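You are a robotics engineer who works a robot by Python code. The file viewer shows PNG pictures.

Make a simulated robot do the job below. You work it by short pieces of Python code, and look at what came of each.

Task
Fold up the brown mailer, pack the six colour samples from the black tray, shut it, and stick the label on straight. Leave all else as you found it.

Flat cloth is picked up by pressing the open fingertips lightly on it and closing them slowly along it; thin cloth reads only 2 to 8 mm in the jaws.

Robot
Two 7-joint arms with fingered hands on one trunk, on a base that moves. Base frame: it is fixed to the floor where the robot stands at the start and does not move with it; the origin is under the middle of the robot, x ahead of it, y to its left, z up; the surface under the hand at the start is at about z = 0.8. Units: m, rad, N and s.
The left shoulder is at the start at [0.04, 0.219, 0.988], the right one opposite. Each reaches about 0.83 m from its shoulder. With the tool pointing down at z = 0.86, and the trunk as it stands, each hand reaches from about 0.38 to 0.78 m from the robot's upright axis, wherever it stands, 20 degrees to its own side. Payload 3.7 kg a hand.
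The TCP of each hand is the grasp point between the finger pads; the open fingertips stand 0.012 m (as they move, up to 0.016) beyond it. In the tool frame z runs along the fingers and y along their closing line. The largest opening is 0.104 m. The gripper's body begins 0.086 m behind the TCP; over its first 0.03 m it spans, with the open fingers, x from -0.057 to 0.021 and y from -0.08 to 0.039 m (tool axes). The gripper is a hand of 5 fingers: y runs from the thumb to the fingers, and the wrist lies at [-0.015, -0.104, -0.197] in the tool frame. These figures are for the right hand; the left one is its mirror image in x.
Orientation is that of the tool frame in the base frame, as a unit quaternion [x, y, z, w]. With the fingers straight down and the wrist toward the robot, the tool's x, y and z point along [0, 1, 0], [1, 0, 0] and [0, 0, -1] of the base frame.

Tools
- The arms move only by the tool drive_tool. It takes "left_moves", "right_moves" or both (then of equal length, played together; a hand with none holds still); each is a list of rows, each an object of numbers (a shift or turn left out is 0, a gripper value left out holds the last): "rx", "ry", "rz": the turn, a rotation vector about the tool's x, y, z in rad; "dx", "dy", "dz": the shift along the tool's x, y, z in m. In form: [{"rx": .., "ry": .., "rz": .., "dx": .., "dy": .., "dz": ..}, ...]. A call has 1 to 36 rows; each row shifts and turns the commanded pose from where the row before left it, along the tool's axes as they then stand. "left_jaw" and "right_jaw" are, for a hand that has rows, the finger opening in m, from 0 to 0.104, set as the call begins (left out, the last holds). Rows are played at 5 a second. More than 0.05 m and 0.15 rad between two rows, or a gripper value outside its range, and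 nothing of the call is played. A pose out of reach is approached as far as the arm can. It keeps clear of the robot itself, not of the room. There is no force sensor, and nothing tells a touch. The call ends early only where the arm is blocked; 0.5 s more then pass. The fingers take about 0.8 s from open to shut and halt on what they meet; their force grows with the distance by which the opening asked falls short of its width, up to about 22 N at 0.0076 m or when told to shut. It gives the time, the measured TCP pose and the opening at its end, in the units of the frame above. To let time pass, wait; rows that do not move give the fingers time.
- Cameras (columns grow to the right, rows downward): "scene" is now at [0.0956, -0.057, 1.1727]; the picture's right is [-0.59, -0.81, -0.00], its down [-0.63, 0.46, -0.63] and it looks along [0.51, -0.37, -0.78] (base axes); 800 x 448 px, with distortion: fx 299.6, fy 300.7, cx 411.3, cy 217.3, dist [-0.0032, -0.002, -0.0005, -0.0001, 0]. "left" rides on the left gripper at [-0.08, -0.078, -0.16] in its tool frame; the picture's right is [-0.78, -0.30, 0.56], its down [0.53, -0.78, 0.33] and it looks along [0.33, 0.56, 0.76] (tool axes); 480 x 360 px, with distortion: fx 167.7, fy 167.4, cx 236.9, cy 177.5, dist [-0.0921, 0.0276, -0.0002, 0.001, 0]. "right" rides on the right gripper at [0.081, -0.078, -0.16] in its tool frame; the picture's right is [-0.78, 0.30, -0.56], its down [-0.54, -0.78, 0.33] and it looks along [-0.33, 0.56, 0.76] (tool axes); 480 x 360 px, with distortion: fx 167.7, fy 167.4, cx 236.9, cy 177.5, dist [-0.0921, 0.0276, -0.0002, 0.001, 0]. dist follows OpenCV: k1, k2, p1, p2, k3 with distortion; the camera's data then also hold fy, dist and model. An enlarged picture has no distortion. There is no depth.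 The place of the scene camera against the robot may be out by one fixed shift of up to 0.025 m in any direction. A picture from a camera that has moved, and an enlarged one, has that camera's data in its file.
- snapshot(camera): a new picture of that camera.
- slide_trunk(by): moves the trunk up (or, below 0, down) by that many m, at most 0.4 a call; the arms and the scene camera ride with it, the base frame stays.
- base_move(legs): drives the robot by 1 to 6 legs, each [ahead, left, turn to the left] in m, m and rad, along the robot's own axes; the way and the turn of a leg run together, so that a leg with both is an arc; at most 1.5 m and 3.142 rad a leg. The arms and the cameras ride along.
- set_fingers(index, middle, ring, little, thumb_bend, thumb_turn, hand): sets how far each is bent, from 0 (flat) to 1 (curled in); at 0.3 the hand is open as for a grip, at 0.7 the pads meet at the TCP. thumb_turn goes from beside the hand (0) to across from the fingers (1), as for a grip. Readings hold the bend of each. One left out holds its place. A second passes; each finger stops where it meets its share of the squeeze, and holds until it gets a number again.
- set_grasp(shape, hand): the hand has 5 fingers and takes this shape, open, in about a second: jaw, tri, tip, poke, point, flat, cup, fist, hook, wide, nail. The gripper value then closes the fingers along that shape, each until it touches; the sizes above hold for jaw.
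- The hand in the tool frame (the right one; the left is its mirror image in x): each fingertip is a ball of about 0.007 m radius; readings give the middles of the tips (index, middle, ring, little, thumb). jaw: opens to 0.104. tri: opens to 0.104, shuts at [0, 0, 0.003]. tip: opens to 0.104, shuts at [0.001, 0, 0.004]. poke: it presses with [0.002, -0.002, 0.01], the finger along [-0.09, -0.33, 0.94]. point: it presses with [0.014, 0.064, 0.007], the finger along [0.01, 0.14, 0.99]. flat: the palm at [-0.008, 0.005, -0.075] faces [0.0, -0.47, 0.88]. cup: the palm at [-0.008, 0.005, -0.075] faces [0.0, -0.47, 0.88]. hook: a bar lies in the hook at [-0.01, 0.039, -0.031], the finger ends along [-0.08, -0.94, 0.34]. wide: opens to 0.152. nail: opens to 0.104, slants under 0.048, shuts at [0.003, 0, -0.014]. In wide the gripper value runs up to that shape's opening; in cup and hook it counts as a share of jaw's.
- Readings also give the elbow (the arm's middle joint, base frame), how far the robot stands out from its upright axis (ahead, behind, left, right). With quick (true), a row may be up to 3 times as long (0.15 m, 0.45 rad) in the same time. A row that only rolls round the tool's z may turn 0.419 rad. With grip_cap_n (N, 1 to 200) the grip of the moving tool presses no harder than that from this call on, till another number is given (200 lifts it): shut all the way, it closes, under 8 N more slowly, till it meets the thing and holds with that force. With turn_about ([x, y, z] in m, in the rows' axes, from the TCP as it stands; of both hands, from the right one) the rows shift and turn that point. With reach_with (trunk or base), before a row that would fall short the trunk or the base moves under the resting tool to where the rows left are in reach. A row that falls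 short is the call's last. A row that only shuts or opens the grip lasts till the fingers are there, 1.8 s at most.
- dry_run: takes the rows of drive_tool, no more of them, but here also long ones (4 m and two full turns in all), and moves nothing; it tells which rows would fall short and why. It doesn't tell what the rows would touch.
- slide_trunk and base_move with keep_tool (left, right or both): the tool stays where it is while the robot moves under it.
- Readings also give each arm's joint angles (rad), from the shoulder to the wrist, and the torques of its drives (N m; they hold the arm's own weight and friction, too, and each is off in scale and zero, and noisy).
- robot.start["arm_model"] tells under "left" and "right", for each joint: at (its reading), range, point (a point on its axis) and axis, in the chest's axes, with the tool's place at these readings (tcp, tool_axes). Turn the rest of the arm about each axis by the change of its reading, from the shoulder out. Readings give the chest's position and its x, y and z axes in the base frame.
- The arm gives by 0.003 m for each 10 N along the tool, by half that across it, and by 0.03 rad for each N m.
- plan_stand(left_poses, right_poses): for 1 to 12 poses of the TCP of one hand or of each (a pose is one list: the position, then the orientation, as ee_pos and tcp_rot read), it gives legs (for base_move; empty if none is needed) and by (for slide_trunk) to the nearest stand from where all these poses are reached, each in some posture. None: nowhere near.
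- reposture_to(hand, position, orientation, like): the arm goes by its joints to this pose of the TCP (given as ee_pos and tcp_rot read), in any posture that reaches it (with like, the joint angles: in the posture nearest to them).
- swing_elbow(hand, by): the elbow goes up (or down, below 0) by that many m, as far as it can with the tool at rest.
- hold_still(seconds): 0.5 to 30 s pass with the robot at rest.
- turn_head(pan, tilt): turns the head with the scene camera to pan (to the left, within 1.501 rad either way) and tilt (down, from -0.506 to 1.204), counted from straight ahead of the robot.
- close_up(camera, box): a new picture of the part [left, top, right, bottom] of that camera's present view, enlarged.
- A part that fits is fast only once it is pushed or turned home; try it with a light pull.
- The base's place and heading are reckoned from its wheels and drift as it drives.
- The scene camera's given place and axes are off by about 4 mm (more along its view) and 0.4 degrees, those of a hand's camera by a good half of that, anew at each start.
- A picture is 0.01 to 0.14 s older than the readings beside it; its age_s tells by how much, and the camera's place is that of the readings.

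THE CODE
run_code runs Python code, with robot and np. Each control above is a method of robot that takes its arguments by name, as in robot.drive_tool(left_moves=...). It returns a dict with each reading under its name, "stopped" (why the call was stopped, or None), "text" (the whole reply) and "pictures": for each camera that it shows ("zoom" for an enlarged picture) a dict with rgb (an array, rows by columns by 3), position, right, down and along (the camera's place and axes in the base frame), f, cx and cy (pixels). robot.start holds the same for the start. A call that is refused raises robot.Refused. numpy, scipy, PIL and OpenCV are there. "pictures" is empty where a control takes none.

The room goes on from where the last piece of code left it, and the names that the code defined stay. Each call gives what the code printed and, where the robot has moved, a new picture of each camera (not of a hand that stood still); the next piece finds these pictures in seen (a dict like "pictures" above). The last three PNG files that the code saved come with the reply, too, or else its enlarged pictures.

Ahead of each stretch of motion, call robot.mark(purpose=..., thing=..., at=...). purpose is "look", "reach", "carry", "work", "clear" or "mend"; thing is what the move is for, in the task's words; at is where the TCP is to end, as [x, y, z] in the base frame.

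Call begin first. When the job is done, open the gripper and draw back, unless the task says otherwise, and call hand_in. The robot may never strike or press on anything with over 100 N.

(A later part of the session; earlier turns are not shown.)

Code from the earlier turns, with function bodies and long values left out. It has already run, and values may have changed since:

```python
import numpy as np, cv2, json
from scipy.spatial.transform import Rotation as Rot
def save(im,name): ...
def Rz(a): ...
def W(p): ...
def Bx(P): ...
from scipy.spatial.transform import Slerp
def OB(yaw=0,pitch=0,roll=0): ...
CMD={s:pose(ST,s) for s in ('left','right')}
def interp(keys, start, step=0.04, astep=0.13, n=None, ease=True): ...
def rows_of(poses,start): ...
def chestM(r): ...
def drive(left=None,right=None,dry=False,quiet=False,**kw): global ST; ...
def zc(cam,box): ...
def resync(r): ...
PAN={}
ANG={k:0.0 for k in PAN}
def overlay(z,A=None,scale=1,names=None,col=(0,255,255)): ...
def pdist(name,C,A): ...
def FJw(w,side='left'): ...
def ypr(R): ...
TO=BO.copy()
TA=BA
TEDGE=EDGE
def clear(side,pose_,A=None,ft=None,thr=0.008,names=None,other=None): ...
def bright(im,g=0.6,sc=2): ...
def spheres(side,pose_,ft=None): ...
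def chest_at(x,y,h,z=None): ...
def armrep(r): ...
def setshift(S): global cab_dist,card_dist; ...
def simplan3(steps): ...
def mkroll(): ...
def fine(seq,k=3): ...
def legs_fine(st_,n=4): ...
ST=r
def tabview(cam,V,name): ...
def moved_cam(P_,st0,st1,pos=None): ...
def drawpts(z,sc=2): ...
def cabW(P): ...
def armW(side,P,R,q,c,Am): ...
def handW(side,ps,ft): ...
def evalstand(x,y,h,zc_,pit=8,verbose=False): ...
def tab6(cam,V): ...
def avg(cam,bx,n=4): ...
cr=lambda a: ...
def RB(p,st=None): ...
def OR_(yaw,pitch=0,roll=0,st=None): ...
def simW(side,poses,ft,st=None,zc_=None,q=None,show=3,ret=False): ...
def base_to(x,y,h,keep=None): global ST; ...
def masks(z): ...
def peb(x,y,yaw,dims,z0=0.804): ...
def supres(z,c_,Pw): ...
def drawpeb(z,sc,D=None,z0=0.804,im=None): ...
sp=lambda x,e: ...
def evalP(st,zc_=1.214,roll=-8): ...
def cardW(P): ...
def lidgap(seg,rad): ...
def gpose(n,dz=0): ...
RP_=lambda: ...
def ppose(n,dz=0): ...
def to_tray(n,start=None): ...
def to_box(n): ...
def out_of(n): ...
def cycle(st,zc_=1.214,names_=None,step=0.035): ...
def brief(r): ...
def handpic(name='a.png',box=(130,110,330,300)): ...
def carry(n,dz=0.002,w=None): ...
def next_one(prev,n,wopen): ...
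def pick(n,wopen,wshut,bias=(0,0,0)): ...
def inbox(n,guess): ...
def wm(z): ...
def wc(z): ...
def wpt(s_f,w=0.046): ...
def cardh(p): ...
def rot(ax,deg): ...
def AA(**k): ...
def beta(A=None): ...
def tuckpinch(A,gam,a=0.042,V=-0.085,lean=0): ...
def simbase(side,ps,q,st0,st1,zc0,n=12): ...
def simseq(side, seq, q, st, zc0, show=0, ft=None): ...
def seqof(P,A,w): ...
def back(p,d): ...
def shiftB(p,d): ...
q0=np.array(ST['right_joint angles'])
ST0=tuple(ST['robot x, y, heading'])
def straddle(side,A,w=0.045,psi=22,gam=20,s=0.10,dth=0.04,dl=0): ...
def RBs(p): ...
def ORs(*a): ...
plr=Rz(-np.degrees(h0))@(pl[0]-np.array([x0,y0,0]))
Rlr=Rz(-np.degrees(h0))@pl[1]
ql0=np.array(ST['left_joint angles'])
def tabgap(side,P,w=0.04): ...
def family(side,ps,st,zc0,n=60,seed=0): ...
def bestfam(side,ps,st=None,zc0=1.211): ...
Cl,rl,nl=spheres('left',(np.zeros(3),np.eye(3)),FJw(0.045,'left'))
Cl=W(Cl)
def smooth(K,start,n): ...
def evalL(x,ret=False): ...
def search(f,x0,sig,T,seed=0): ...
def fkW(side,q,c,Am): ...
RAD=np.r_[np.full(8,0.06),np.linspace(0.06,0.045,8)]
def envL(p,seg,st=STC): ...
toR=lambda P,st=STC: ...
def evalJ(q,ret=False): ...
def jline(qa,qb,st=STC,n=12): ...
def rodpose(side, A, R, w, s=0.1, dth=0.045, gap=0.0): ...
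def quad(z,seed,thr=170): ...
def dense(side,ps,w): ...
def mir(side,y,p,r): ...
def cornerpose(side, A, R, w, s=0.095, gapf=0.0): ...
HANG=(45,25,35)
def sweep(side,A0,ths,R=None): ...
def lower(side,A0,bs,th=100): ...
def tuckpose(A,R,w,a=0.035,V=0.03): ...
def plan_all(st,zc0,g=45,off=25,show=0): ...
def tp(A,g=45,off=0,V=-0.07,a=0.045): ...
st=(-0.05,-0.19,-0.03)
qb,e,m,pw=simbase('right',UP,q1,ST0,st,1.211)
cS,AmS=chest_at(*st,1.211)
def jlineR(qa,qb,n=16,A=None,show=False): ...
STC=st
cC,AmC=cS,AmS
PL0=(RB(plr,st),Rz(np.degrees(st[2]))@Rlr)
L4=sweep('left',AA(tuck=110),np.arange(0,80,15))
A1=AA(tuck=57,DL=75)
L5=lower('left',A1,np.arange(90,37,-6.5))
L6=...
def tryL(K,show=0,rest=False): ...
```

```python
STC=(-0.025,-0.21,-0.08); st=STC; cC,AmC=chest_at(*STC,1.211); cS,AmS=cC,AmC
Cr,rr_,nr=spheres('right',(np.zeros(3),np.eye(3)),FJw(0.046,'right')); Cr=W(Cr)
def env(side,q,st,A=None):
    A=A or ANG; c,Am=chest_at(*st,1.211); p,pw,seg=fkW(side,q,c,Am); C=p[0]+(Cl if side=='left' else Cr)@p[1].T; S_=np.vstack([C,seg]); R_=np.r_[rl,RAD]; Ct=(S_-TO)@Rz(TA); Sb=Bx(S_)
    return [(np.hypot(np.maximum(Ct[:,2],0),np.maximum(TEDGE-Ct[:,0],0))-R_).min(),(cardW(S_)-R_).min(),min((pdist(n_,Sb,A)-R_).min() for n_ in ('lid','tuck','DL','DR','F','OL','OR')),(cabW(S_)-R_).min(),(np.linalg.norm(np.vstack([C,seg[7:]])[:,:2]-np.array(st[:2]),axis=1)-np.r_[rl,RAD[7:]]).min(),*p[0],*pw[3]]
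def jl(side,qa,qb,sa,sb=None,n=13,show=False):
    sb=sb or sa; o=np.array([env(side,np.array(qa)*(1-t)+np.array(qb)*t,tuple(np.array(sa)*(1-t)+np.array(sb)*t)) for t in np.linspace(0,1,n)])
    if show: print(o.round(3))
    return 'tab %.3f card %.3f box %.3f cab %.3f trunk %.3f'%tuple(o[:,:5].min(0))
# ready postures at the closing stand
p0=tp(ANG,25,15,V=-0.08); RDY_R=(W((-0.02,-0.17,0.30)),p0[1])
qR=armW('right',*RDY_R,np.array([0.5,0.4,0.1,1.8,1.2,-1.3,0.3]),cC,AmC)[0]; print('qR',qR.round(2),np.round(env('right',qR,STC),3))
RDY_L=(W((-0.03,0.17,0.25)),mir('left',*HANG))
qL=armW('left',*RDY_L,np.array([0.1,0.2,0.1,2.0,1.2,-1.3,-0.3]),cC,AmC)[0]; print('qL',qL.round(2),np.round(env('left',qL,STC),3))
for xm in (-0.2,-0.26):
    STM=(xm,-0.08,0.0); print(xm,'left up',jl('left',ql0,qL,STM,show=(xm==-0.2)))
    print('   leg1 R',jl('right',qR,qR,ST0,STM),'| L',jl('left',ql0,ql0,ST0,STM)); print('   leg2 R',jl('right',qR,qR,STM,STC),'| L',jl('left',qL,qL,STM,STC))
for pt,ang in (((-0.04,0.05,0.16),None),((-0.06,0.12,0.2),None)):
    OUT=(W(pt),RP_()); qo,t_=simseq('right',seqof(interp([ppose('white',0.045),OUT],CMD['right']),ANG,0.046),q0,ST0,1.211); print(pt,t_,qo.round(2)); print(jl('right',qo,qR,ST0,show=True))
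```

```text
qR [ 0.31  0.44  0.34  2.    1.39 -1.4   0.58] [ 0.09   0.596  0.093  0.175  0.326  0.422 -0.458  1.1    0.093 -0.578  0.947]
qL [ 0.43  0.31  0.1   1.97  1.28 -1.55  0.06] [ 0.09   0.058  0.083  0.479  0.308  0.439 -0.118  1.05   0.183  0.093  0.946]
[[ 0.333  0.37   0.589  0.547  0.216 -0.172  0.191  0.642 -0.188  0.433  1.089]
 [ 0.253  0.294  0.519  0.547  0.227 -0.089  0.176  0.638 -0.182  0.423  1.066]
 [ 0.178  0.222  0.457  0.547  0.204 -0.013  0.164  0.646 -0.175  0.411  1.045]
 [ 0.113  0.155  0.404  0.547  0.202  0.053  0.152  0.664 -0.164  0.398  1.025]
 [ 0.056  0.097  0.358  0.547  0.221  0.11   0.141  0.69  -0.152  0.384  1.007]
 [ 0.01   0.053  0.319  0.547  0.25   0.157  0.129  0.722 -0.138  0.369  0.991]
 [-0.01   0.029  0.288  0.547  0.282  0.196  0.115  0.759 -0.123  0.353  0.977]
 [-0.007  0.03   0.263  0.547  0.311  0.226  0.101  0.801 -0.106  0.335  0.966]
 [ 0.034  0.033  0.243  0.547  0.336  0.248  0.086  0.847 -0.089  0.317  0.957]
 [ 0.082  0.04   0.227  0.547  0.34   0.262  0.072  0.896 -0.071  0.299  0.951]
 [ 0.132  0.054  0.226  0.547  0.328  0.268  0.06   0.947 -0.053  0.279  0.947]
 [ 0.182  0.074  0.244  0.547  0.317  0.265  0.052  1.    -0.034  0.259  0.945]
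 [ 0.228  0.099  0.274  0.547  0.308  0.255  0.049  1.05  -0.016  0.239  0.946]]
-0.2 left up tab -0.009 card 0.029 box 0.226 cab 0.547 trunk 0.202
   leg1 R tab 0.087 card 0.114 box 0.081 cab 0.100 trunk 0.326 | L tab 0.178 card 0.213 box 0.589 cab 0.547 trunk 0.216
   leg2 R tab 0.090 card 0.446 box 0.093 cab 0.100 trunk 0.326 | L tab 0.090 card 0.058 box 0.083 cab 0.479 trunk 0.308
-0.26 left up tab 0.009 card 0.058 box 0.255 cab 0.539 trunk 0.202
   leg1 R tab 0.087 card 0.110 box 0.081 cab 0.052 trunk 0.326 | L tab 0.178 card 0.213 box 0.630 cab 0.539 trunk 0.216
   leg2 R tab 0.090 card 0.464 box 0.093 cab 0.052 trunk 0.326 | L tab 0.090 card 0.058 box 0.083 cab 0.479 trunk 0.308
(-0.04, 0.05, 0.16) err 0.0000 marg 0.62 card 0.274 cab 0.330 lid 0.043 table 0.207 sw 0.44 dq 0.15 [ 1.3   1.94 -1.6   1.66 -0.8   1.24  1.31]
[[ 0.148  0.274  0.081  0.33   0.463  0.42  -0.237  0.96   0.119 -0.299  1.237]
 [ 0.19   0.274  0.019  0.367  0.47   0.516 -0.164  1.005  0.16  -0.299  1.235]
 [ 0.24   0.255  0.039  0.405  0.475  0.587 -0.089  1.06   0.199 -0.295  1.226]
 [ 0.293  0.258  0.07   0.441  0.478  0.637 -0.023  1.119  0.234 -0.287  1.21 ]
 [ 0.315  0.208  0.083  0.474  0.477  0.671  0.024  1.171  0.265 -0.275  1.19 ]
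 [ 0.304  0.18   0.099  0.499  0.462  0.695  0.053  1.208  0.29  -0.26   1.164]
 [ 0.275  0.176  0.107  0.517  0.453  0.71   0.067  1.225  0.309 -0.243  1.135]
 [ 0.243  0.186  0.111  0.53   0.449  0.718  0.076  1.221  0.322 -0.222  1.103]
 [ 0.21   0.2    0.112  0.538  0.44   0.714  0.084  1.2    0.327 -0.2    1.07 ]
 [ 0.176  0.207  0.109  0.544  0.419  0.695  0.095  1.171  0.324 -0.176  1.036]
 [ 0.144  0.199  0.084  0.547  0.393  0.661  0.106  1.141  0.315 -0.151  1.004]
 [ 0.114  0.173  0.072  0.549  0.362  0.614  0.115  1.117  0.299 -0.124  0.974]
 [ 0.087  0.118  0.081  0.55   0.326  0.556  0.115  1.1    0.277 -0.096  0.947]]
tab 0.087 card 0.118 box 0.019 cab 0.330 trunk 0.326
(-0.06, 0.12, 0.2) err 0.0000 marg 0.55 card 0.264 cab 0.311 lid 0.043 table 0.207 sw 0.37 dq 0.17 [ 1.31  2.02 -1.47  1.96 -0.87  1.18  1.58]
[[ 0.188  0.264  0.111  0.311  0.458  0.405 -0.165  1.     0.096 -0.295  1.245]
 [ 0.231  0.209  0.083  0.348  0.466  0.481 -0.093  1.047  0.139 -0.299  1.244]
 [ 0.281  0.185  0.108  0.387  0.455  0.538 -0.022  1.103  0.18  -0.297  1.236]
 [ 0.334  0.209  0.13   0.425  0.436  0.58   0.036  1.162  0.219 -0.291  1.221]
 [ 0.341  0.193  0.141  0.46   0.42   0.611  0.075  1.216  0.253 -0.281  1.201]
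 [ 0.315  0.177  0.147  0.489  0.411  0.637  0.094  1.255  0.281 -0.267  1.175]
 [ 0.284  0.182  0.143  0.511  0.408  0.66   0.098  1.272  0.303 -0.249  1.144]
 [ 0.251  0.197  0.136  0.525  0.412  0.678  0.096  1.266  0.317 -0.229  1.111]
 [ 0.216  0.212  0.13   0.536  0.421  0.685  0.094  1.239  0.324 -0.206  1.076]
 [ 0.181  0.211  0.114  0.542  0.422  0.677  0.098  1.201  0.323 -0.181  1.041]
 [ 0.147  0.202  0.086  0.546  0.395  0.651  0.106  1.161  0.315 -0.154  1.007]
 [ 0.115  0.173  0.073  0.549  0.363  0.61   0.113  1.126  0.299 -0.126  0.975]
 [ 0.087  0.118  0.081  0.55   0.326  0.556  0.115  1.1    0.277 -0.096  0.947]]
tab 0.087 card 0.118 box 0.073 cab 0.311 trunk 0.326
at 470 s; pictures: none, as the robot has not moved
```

```python
def simq(side,seq,q,st):
    c,Am=chest_at(*st,1.211); Q=[]
    for ps,A,w in seq: q=armW(side,ps[0],ps[1],q,c,Am)[0]; Q.append(q)
    return np.array(Q)
for g0,g1,off in ((0,30,30),(-10,25,25),(10,35,35),(0,20,40)):
    p0=tp(ANG,g0,off,V=-0.085); RDY=(W((-0.0,-0.19,0.25)),Rot.from_matrix([p0[1],p0[1],RP_()]).mean().as_matrix()); x0,y0,h0=ST0
    car=(RB(toR(RDY[0],STC)[0],ST0),Rz(np.degrees(h0-STC[2]))@RDY[1])
    P0=interp([ppose('white',0.045),(W((-0.03,0.1,0.15)),RP_()),car],CMD['right']); q,t_=simseq('right',seqof(P0,ANG,0.046),q0,ST0,1.211); print(g0,g1,off,ypr(p0[1]),'car',car[0].round(2),len(P0),t_,q.round(2)); qc=q
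    S1=seqof(interp([back(p0,0.05),p0],RDY),ANG,0.04); S2=[(tp(AA(tuck=t),g0+(g1-g0)*(t-off)/(110-off),-8*(t-off)/(110-off),V=-0.085),AA(tuck=t),0.002) for t in np.linspace(off,110,9)]
    print('    ',clear('right',p0,ANG,FJw(0.05,'right'),thr=0.012),clear('right',S2[-1][0],S2[-1][1],FJw(0.002,'right'),thr=0.015))
    A1=AA(tuck=57,DL=75); S4=sweep('right',A1,np.arange(12,80,9)); S3=seqof(interp([back(S2[-1][0],0.06),shiftB(S4[0][0],(-0.05,-0.06,0.07)),S4[0][0]],S2[-1][0]),A1,0.04); S5=lower('right',A1,np.arange(90,37,-6.5))
    for S_ in (S1,S2,S3,S4+S5):
        Q=simq('right',S_,q,STC); q,t_=simseq('right',S_,q,STC,1.211); print('      ',len(S_),t_,q.round(2),'q6min %.2f'%Q[:,5].min())
for qq in ([-0.2,0.35,0.1,2.2,1.3,-1.3,-0.2],[-0.35,0.4,0.2,2.3,1.3,-1.4,-0.1],[-0.1,0.3,0.1,2.25,1.2,-1.6,0.0],[0.0,0.3,0.1,2.25,1.0,-1.6,0.2]):
    STM=(-0.16,-0.1,0.0); p=fkW('left',qq,*chest_at(*STM,1.211))[0]; print(qq,jl('left',ql0,qq,STM),toR(p[0],STM).round(2),ypr(p[1]),'| leg2',jl('left',qq,qq,STM,STC))
```

```text
0 30 30 [90.  90.  66.5] car [0.58 0.1  1.05] 16 err 0.0000 marg 0.69 card 0.157 cab 0.349 lid -0.032 table 0.208 sw 0.42 dq 0.18 [ 1.2   1.16 -1.55  1.39  0.14  1.03  1.98]
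     {} {'lid': ('tip3', 9), 'tuck': ('tip2', -3), 'DR': ('tip3', 10)}
       7 err 0.0000 marg 0.93 card 0.537 cab 0.175 lid 0.083 table 0.173 sw 0.50 dq 0.08 [ 1.07  0.83 -1.41  1.3   0.54  0.72  1.99] q6min 0.72
       9 err 0.0000 marg 0.79 card 0.527 cab 0.175 lid 0.091 table 0.061 sw 0.49 dq 0.18 [ 0.64  0.67 -0.99  1.17  0.39  1.21  0.61] q6min 0.69
       16 err 0.0001 marg 0.64 card 0.539 cab 0.175 lid 0.109 table 0.058 sw 0.47 dq 0.23 [ 1.37  0.82 -1.67  1.08 -0.29  0.77  2.24] q6min 0.69
       17 err 0.0002 marg 0.68 card 0.528 cab 0.175 lid 0.137 table 0.172 sw 0.45 dq 0.08 [ 1.16  1.03 -1.64  1.61 -0.29  0.4   2.12] q6min 0.40
-10 25 25 [119.1 117.5  69.1] car [0.58 0.1  1.05] 17 err 0.0000 marg 0.70 card 0.155 cab 0.350 lid -0.043 table 0.189 sw 0.42 dq 0.19 [ 1.15  1.1  -1.55  1.3   0.23  1.15  2.04]
     {'DR': ('palm', 8)} {'lid': ('tip3', 6), 'tuck': ('tip2', -3), 'DR': ('tip3', 8)}
       7 err 0.0002 marg 0.82 card 0.536 cab 0.175 lid 0.073 table 0.140 sw 0.51 dq 0.09 [ 1.05  0.78 -1.43  1.21  0.61  0.84  2.09] q6min 0.84
       9 err 0.0000 marg 0.70 card 0.527 cab 0.175 lid 0.083 table 0.062 sw 0.51 dq 0.18 [ 0.72  0.65 -1.08  1.08  0.39  1.31  0.69] q6min 0.81
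       16 err 0.0001 marg 0.62 card 0.541 cab 0.175 lid 0.103 table 0.060 sw 0.48 dq 0.22 [ 1.39  0.82 -1.7   1.08 -0.25  0.77  2.22] q6min 0.73
       17 err 0.0002 marg 0.71 card 0.528 cab 0.175 lid 0.137 table 0.172 sw 0.45 dq 0.08 [ 1.18  1.03 -1.67  1.61 -0.26  0.4   2.09] q6min 0.40
10 35 35 [69.7 72.2 60. ] car [0.58 0.1  1.05] 15 err 0.0000 marg 0.69 card 0.159 cab 0.348 lid -0.015 table 0.208 sw 0.42 dq 0.18 [ 1.23  1.22 -1.55  1.5   0.07  0.91  1.92]
     {} {'lid': ('tip3', 13), 'tuck': ('tip2', -3), 'DR': ('tip3', 12)}
       7 err 0.0000 marg 1.02 card 0.537 cab 0.175 lid 0.094 table 0.196 sw 0.48 dq 0.09 [ 1.08  0.89 -1.38  1.41  0.5   0.57  1.86] q6min 0.57
       9 err 0.0000 marg 0.88 card 0.526 cab 0.175 lid 0.098 table 0.059 sw 0.47 dq 0.18 [ 0.55  0.66 -0.88  1.26  0.37  1.13  0.54] q6min 0.53
       16 err 0.0001 marg 0.63 card 0.538 cab 0.175 lid 0.116 table 0.056 sw 0.46 dq 0.25 [ 1.35  0.82 -1.63  1.08 -0.32  0.78  2.26] q6min 0.63
       17 err 0.0002 marg 0.66 card 0.528 cab 0.175 lid 0.137 table 0.172 sw 0.45 dq 0.08 [ 1.14  1.03 -1.61  1.61 -0.33  0.41  2.14] q6min 0.40
0 20 40 [90.  90.  56.5] car [0.58 0.1  1.05] 15 err 0.0000 marg 0.70 card 0.160 cab 0.352 lid -0.037 table 0.208 sw 0.42 dq 0.19 [ 1.2   1.14 -1.56  1.35  0.18  1.11  1.83]
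     {} {'lid': ('tip3', 3), 'tuck': ('tip2', -4), 'DR': ('tip3', 6)}
       7 err 0.0002 marg 0.91 card 0.537 cab 0.175 lid 0.076 table 0.158 sw 0.51 dq 0.09 [ 1.07  0.78 -1.42  1.2   0.58  0.87  1.83] q6min 0.87
       9 err 0.0000 marg 0.60 card 0.527 cab 0.175 lid 0.079 table 0.064 sw 0.50 dq 0.14 [ 0.8   0.63 -1.16  0.98  0.39  1.4   0.76] q6min 0.83
       16 err 0.0000 marg 0.52 card 0.542 cab 0.175 lid 0.097 table 0.062 sw 0.49 dq 0.21 [ 1.41  0.82 -1.74  1.08 -0.21  0.77  2.2 ] q6min 0.77
       17 err 0.0002 marg 0.74 card 0.528 cab 0.175 lid 0.137 table 0.172 sw 0.45 dq 0.08 [ 1.2   1.03 -1.7   1.61 -0.22  0.4   2.06] q6min 0.39
[-0.2, 0.35, 0.1, 2.2, 1.3, -1.3, -0.2] tab 0.006 card 0.110 box 0.233 cab 0.526 trunk 0.165 [[0.32 0.11 0.91]] [-39.4  20.3 -36.4] | leg2 tab 0.090 card 0.088 box 0.049 cab 0.479 trunk 0.271
[-0.35, 0.4, 0.2, 2.3, 1.3, -1.4, -0.1] tab 0.042 card 0.113 box 0.284 cab 0.526 trunk 0.163 [[0.27 0.14 0.89]] [-30.6   7.6 -38.7] | leg2 tab 0.073 card 0.106 box 0.100 cab 0.479 trunk 0.270
[-0.1, 0.3, 0.1, 2.25, 1.2, -1.6, 0.0] tab 0.009 card 0.104 box 0.242 cab 0.523 trunk 0.164 [[0.3  0.11 0.91]] [-33.6   5.3 -38.4] | leg2 tab 0.092 card 0.100 box 0.064 cab 0.479 trunk 0.257
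[0.0, 0.3, 0.1, 2.25, 1.0, -1.6, 0.2] tab -0.009 card 0.077 box 0.232 cab 0.529 trunk 0.171 [[0.35 0.14 0.92]] [-17.    0.5 -34.2] | leg2 tab 0.101 card 0.093 box 0.058 cab 0.479 trunk 0.262
at 470 s; pictures: none, as the robot has not moved
```

```python
STM=(-0.19,-0.09,-0.02); G0,G1,OFF=10,35,35
p0=tp(ANG,G0,OFF,V=-0.085)
for pc,fr in (((0.44,-0.22,1.02),0.5),((0.42,-0.2,1.02),0.7),((0.45,-0.2,1.03),1.0)):
    Rc=Slerp([0,1],Rot.from_matrix([Rz(-np.degrees(ST0[2]))@RP_(),Rz(-np.degrees(STC[2]))@p0[1]]))(fr).as_matrix()
    car=(RB(pc,ST0),Rz(np.degrees(ST0[2]))@Rc); Rm=Slerp([0,1],Rot.from_matrix([RP_(),car[1]]))(0.15).as_matrix()
    P0=interp([ppose('white',0.04),(W((0.0,0.06,0.115)),RP_()),(W((-0.015,0.2,0.16)),Rm),car],CMD['right']); qc,t_=simseq('right',seqof(P0,ANG,0.046),q0,ST0,1.211); print(pc,car[0].round(2),len(P0),t_,qc.round(2))
    print('   hand',min(min([v[1] for k,v in clear('right',p,ANG,FJw(0.046,'right'),thr=0.05).items() if k not in ('base','table')]+[99]) for p in P0))
    print('   leg1',jl('right',qc,qc,ST0,STM),'| leg2',jl('right',qc,qc,STM,STC))
    RDY=(RB(pc,STC),Rz(np.degrees(STC[2]))@Rc); P1=interp([back(p0,0.05),p0],RDY); q,t_=simseq('right',seqof(P1,ANG,0.04),qc,STC,1.211); print('   ',Bx(RDY[0]).round(2),len(P1),t_,q.round(2))
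for qq in ([-0.35,0.45,0.2,2.3,1.3,-1.4,-0.1],[-0.3,0.4,0.35,2.25,1.3,-1.45,-0.1]):
    print(qq,jl('left',ql0,qq,STM),'| leg2',jl('left',qq,qq,STM,STC)); pl_=fkW('left',qq,cC,AmC)[0]; print(Bx(pl_[0]).round(3),ypr(pl_[1]))
    P=interp([shiftB(L4[0][0],(-0.2,0.0,0.03)),shiftB(L4[0][0],(-0.06,0.03,0.07)),L4[0][0]],pl_); q=np.array(qq)
    print('   hand',min(min([v[1] for k,v in clear('left',p,AA(tuck=110),FJw(0.05,'left'),thr=0.05).items()]+[99]) for p in P[:-2]))
    for S_ in (seqof(P,ANG,0.05),L4,L5,L6):
        q,t_=simseq('left',S_,q,STC,1.211); print('     L',len(S_),t_,q.round(2))
```

```text
(0.44, -0.22, 1.02) [0.53 0.1  1.02] 13 err 0.0000 marg 0.59 card 0.127 cab 0.372 lid 0.044 table 0.208 sw 0.38 dq 0.17 [ 1.28  1.34 -1.54  1.78 -0.37  0.72  2.07]
   hand 9
   leg1 tab 0.196 card 0.120 box 0.047 cab 0.059 trunk 0.438 | leg2 tab 0.196 card 0.459 box 0.072 cab 0.059 trunk 0.438
    [-0.05 -0.18  0.22] 9 err 0.0000 marg 0.78 card 0.537 cab 0.175 lid 0.094 table 0.196 sw 0.43 dq 0.13 [ 1.01  0.88 -1.26  1.41  0.37  0.54  1.94]
(0.42, -0.2, 1.02) [0.51 0.12 1.02] 15 err 0.0000 marg 0.63 card 0.102 cab 0.373 lid 0.043 table 0.208 sw 0.39 dq 0.17 [ 1.19  1.38 -1.64  1.85  0.15  0.65  1.75]
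   hand 9
   leg1 tab 0.194 card 0.099 box 0.053 cab 0.052 trunk 0.422 | leg2 tab 0.194 card 0.450 box 0.088 cab 0.052 trunk 0.422
    [-0.07 -0.16  0.22] 7 err 0.0000 marg 0.71 card 0.537 cab 0.175 lid 0.094 table 0.196 sw 0.41 dq 0.11 [ 1.13  0.9  -1.46  1.41  0.58  0.58  1.8 ]
(0.45, -0.2, 1.03) [0.54 0.12 1.03] 19 err 0.0000 marg 0.67 card 0.108 cab 0.375 lid 0.027 table 0.152 sw 0.40 dq 0.17 [ 1.05  1.29 -1.67  1.78  0.79  0.79  1.48]
   hand 9
   leg1 tab 0.152 card 0.105 box 0.041 cab 0.061 trunk 0.442 | leg2 tab 0.152 card 0.454 box 0.063 cab 0.061 trunk 0.442
    [-0.04 -0.16  0.23] 6 err 0.0000 marg 0.78 card 0.537 cab 0.175 lid 0.094 table 0.159 sw 0.43 dq 0.13 [ 1.24  0.9  -1.62  1.41  0.74  0.63  1.71]
[-0.35, 0.45, 0.2, 2.3, 1.3, -1.4, -0.1] tab 0.069 card 0.127 box 0.315 cab 0.530 trunk 0.168 | leg2 tab 0.069 card 0.104 box 0.106 cab 0.479 trunk 0.273
[-0.219  0.196  0.091] [-35.    5.6 -36.5]
   hand 16
     L 13 err 0.0000 marg 0.22 card 0.021 cab 0.479 lid 0.135 table 0.064 sw 0.29 dq 0.17 [ 0.8   0.23 -0.13  1.1   1.29 -1.27 -0.4 ]
     L 6 err 0.0000 marg 0.64 card 0.044 cab 0.479 lid 0.134 table 0.112 sw 0.48 dq 0.11 [ 0.62  0.25 -0.15  1.46  1.23 -1.27 -0.2 ]
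     L 9 err 0.0002 marg 0.63 card 0.073 cab 0.479 lid 0.138 table 0.066 sw 0.44 dq 0.06 [ 0.33  0.24 -0.15  1.67  1.2  -1.18 -0.24]
     L 18 err 0.0001 marg 0.24 card 0.065 cab 0.479 lid 0.097 table 0.055 sw 0.32 dq 0.21 [ 0.42  0.12 -0.85  2.04  0.03 -1.69  0.64]
[-0.3, 0.4, 0.35, 2.25, 1.3, -1.45, -0.1] tab 0.042 card 0.087 box 0.315 cab 0.538 trunk 0.180 | leg2 tab 0.081 card 0.078 box 0.120 cab 0.479 trunk 0.291
[-0.185  0.238  0.101] [-28.1   7.4 -35.2]
   hand 19
     L 12 err 0.0000 marg 0.27 card 0.023 cab 0.479 lid 0.135 table 0.059 sw 0.30 dq 0.18 [ 0.8   0.21 -0.1   1.1   1.25 -1.29 -0.4 ]
     L 6 err 0.0000 marg 0.61 card 0.047 cab 0.479 lid 0.134 table 0.110 sw 0.48 dq 0.11 [ 0.62  0.22 -0.11  1.46  1.2  -1.3  -0.21]
     L 9 err 0.0002 marg 0.60 card 0.078 cab 0.479 lid 0.138 table 0.063 sw 0.44 dq 0.06 [ 0.32  0.21 -0.11  1.67  1.18 -1.21 -0.26]
     L 18 err 0.0001 marg 0.24 card 0.067 cab 0.479 lid 0.098 table 0.051 sw 0.32 dq 0.21 [ 0.4   0.1  -0.82  2.04  0.01 -1.69  0.6 ]
at 470 s; pictures: none, as the robot has not moved
```

```python
STM=(-0.18,-0.055,0.0); pc=(0.41,-0.2,1.03)
Rc=Slerp([0,1],Rot.from_matrix([Rz(-np.degrees(ST0[2]))@RP_(),Rz(-np.degrees(STC[2]))@p0[1]]))(0.6).as_matrix()
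car=(RB(pc,ST0),Rz(np.degrees(ST0[2]))@Rc); Rm=Slerp([0,1],Rot.from_matrix([RP_(),car[1]]))(0.15).as_matrix()
P0=[CMD['right']]+interp([ppose('white',0.012),ppose('white',0.045),(W((0.0,0.06,0.12)),RP_()),(W((-0.015,0.2,0.165)),Rm),car],CMD['right'],step=0.04)
qc,t_=simseq('right',seqof(P0,ANG,0.046),q0,ST0,1.211); print(t_,qc.round(2)); print('leg1',jl('right',qc,qc,ST0,STM),'| leg2',jl('right',qc,qc,STM,STC))
t=robot.dry_run(right_moves=rows_of(P0,CMD['right']))['text'].split('\n')[0]; print(t); assert 'every row' in t
robot.mark(purpose='clear',thing='white colour sample',at=car[0].tolist())
r=drive(right=P0,right_jaw=0.046,quiet=True); brief(r); print(r['right_elbow'])
qc=np.array(r['right_joint angles']); print('leg1',jl('right',qc,qc,ST0,STM),'| leg2',jl('right',qc,qc,STM,STC))
S_=zc('scene',[620,150,800,380]); save(overlay(S_,scale=1.5),'a.png')
```

```text
err 0.0001 marg 0.60 card 0.094 cab 0.371 lid 0.041 table 0.189 sw 0.38 dq 0.18 [ 1.26  1.42 -1.6   1.92 -0.14  0.62  1.95]
leg1 tab 0.205 card 0.085 box 0.075 cab 0.073 trunk 0.410 | leg2 tab 0.205 card 0.405 box 0.101 cab 0.073 trunk 0.410
every row is in reach
t 474.0 None tcp [0.501  0.1153 1.0287] err mm [ 0.8  1.1 -1.3] w 0.0449 tips [[0.5125, 0.1395, 1.0447], [0.5263, 0.1348, 1.0361], [0.5404, 0.1272, 1.0306], [0.5564, 0.1158, 1.031], [0.4824, 0.0973, 1.0108]] q [ 1.25  1.42 -1.6   1.91 -0.13  0.62  1.94]
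[0.2745, -0.2699, 1.1976]
leg1 tab 0.201 card 0.084 box 0.076 cab 0.075 trunk 0.408 | leg2 tab 0.201 card 0.401 box 0.099 cab 0.075 trunk 0.408
at 474 s; pictures: scene, right, a.png
```

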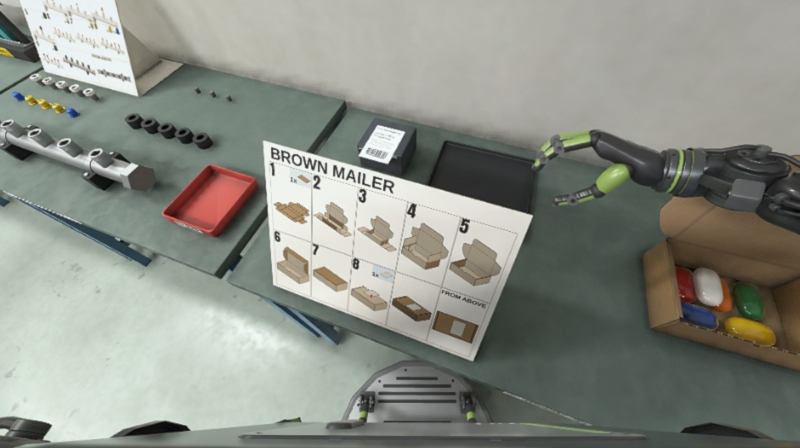

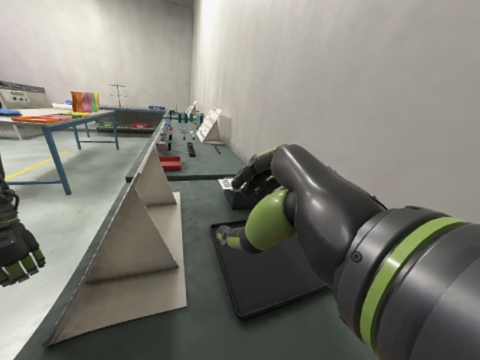

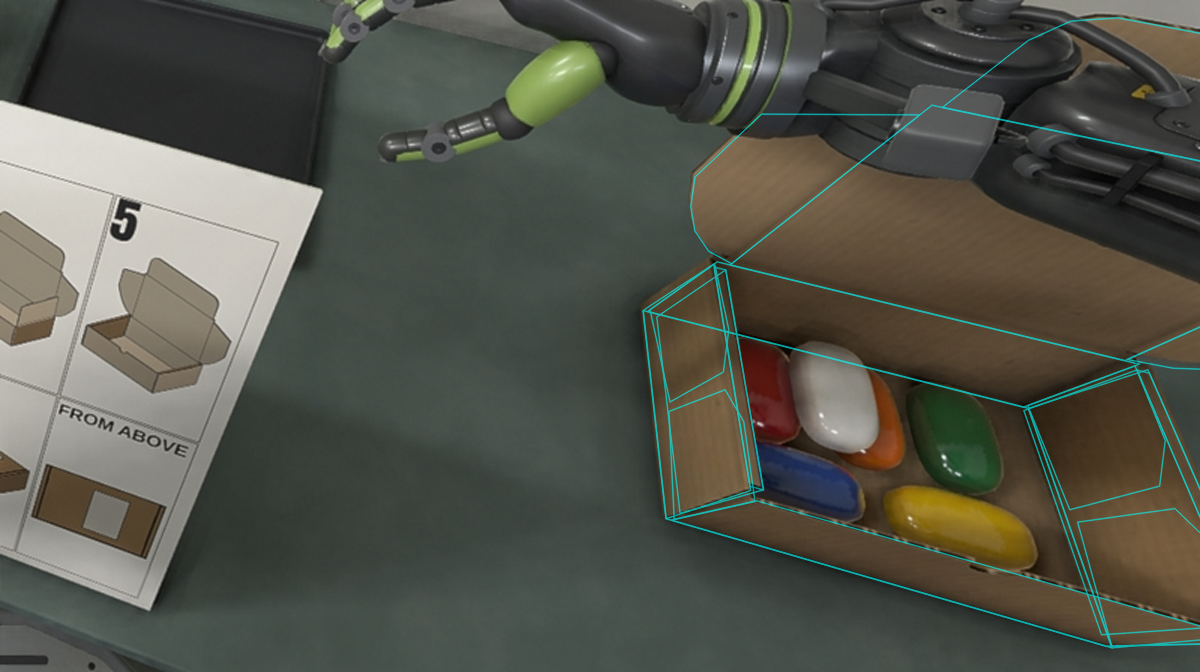

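```python
robot.mark(purpose='reach',thing='lid of the brown mailer',at=RB(pc,STM).tolist())
r=base_to(*STM); print(r['stands out'],np.round(r['left_joint angles'],2),np.round(r['right_joint angles'],2),r['chest position'])
stn=tuple(r['robot x, y, heading']); qL=np.array([-0.35,0.45,0.2,2.3,1.3,-1.4,-0.1]); print(jl('left',np.array(r['left_joint angles']),qL,stn,show=True))
```

```text
base None 476.9 [-0.1731, -0.0526, 0.014]
[0.481, 0.305, 0.579, 0.594] [-0.24  1.22 -1.33  1.94 -0.3  -0.3   0.44] [ 1.25  1.42 -1.6   1.91 -0.13  0.62  1.94] [-0.1754, -0.0523, 1.2156]
[[ 0.315  0.35   0.587  0.579  0.217 -0.149  0.219  0.636 -0.167  0.46   1.085]
 [ 0.262  0.299  0.537  0.579  0.209 -0.098  0.197  0.638 -0.17   0.451  1.067]
 [ 0.215  0.253  0.493  0.579  0.196 -0.053  0.179  0.645 -0.173  0.442  1.051]
 [ 0.175  0.212  0.457  0.579  0.175 -0.015  0.163  0.657 -0.177  0.431  1.035]
 [ 0.142  0.177  0.427  0.576  0.167  0.016  0.149  0.673 -0.181  0.42   1.021]
 [ 0.114  0.147  0.402  0.572  0.172  0.041  0.137  0.692 -0.185  0.408  1.007]
 [ 0.093  0.124  0.381  0.575  0.184  0.061  0.126  0.714 -0.189  0.396  0.994]
 [ 0.077  0.109  0.363  0.579  0.2    0.077  0.117  0.739 -0.193  0.383  0.982]
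 [ 0.07   0.102  0.35   0.579  0.217  0.088  0.11   0.767 -0.198  0.369  0.971]
 [ 0.065  0.102  0.343  0.579  0.233  0.094  0.104  0.797 -0.203  0.355  0.961]
 [ 0.072  0.107  0.34   0.579  0.248  0.097  0.102  0.828 -0.208  0.341  0.953]
 [ 0.087  0.121  0.341  0.579  0.261  0.095  0.102  0.86  -0.213  0.325  0.945]
 [ 0.11   0.139  0.35   0.579  0.272  0.089  0.105  0.891 -0.219  0.31   0.938]]
tab 0.065 card 0.102 box 0.340 cab 0.572 trunk 0.167
at 477 s; pictures: scene, right, left
```

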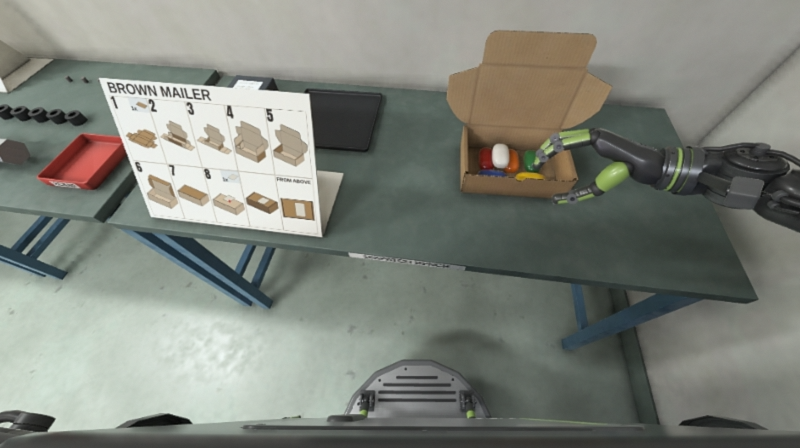

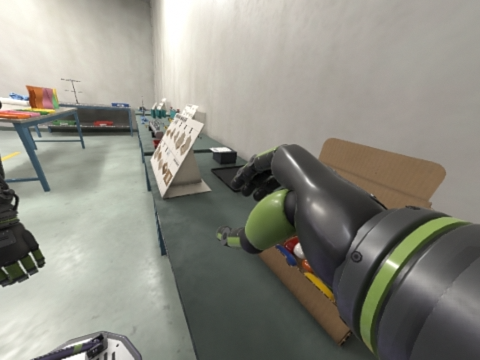

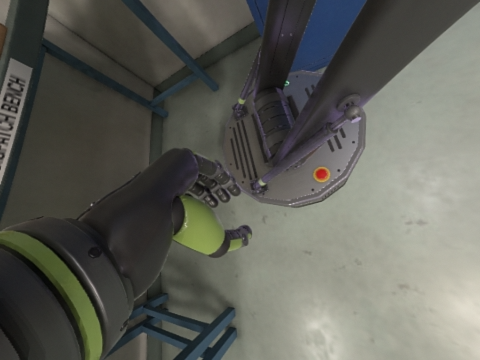

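```python
c_,Am_=chestM(ST); pl_=fkW('left',qL,c_,Am_)[0]; print(pl_[0].round(3),ypr(pl_[1]))
robot.mark(purpose='reach',thing='left dust flap of the brown mailer',at=pl_[0].tolist())
try:
    r=robot.reposture_to(hand='left',position=pl_[0].tolist(),orientation=Rot.from_matrix(pl_[1]).as_quat().tolist(),like=qL.tolist()); ST=r; resync(r)
    print(r['clock'],r['stopped'],np.round(r['left_joint angles'],2),r['left_ee_pos'],r['left_elbow'],r['chest position'])
except robot.Refused as e: print('refused',e)
```

```text
[0.089 0.105 0.895] [-30.    5.7 -36.5]
480.0 None [-0.36  0.48  0.19  2.29  1.32 -1.37 -0.1 ] [0.0907, 0.1037, 0.8949] [-0.2213, 0.3159, 0.9507] [-0.1756, -0.0519, 1.2169]
at 480 s; pictures: scene, left
```

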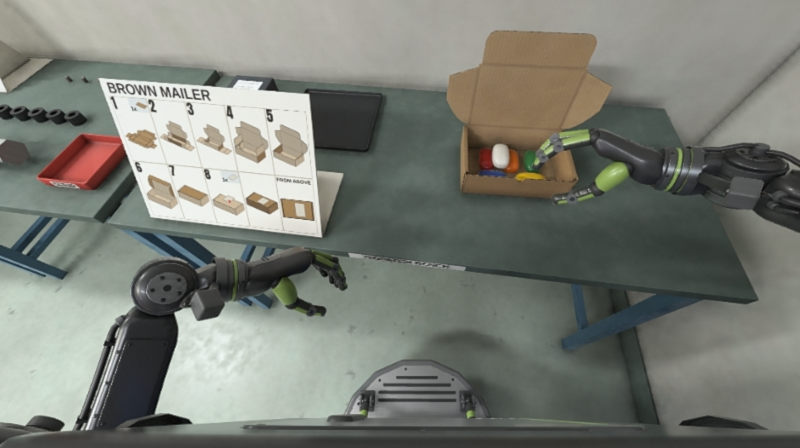

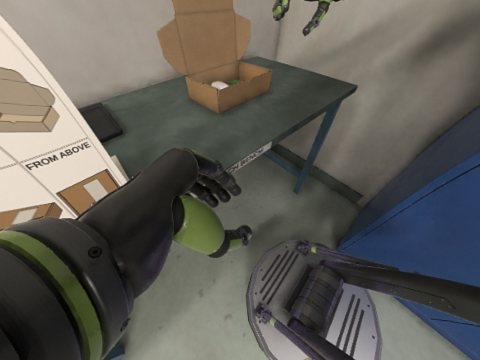

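```python
zmid=zc('scene',[430,20,630,210])
qL=np.array(ST['left_joint angles']); stn=tuple(ST['robot x, y, heading']); print(jl('left',qL,qL,stn,STC),'|',jl('right',qc,qc,stn,STC))
robot.mark(purpose='reach',thing='lid of the brown mailer',at=RB(pc,STC).tolist())
r=base_to(*STC); print(r['stands out'],r['chest position'])
zs=zc('scene',[300,10,620,300]); save(overlay(zs,scale=2),'a.png'); save(overlay(zmid,scale=1.5),'b.png')
```

```text
tab 0.068 card 0.103 box 0.107 cab 0.480 trunk 0.274 | tab 0.200 card 0.396 box 0.104 cab 0.081 trunk 0.406
base None 482.1 [-0.0325, -0.2091, -0.081]
[0.482, 0.303, 0.437, 0.595] [-0.0285, -0.212, 1.2171]
at 482 s; pictures: scene, right, left, a.png, b.png
```

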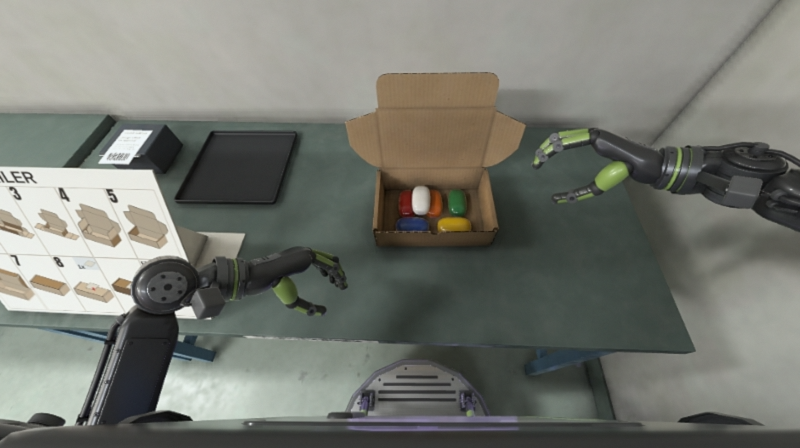

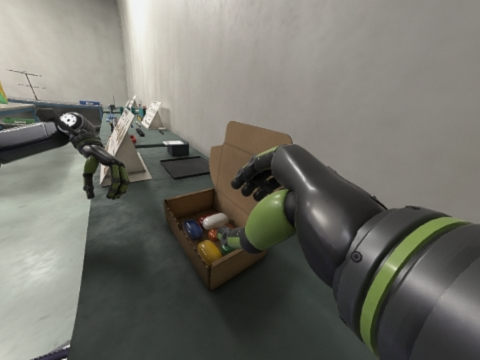

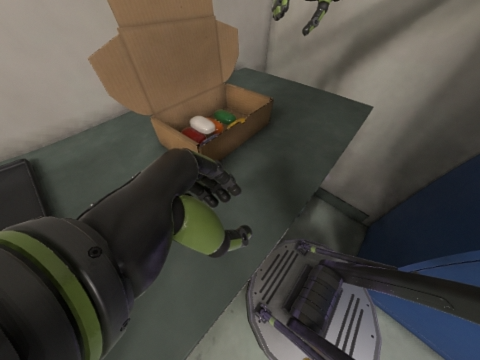

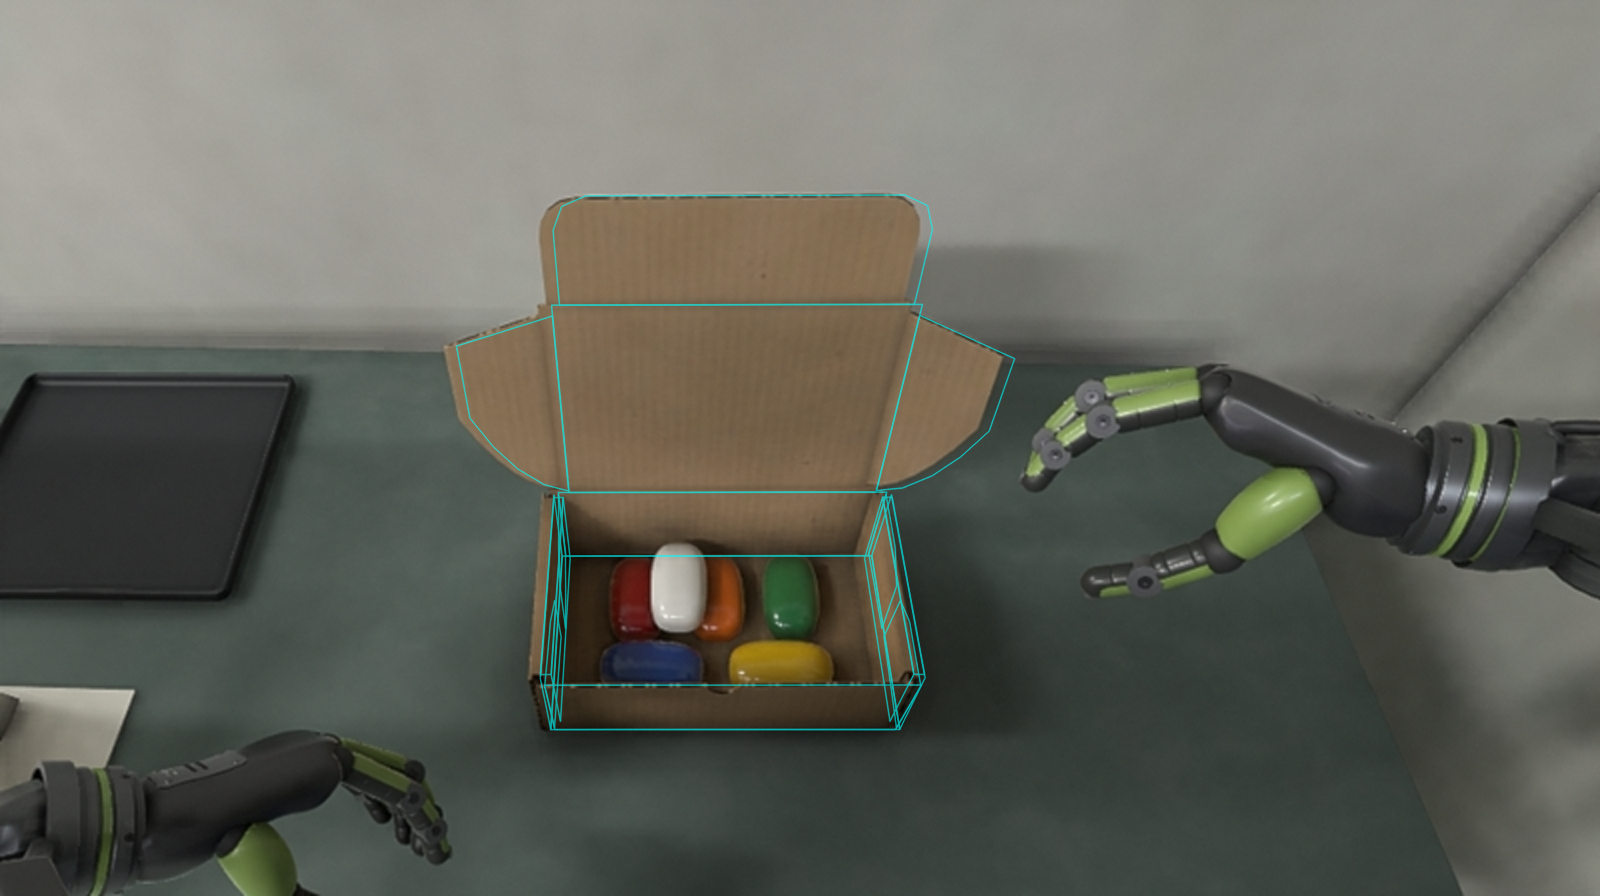

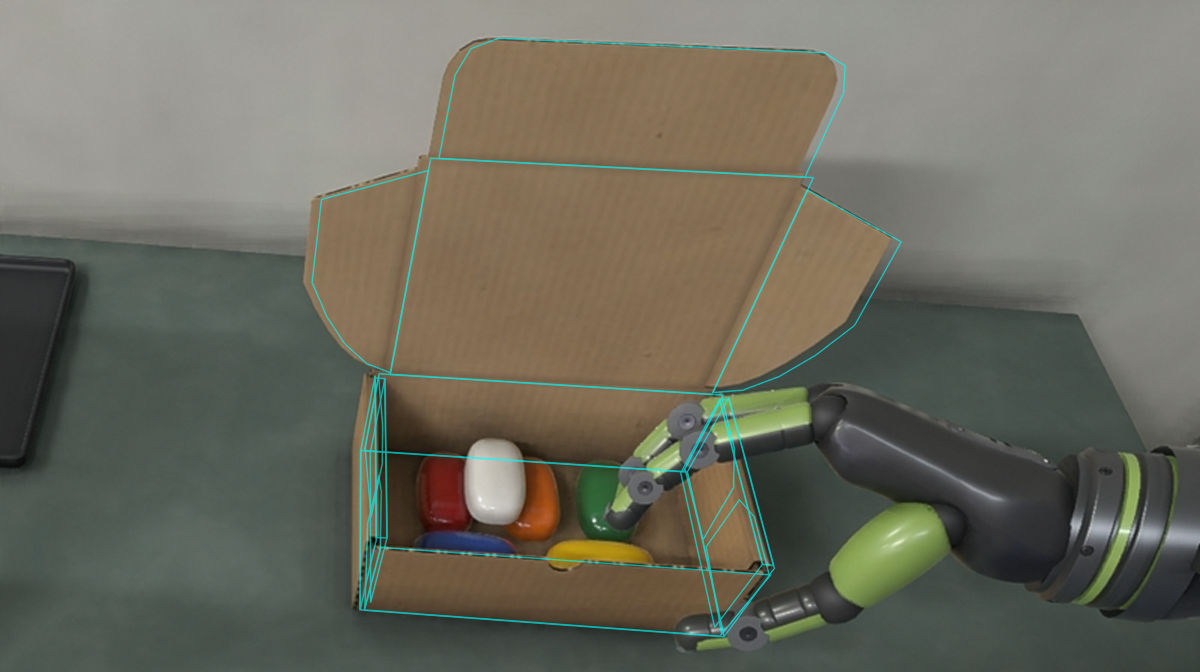

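```python
zs=zc('scene',[335,65,535,255]); zl=zc('left',[80,0,290,170]); zr=zc('right',[150,110,310,300])
save(overlay(dict(zs,rgb=bright(zs['rgb'],0.8,1)),scale=2),'a.png'); save(overlay(dict(zl,rgb=bright(zl['rgb'],0.7,1)),scale=2.5),'b.png'); save(overlay(dict(zr,rgb=bright(zr['rgb'],0.6,1)),scale=2.5),'c.png')
```

```text
at 482 s; pictures: a.png, b.png, c.png
```

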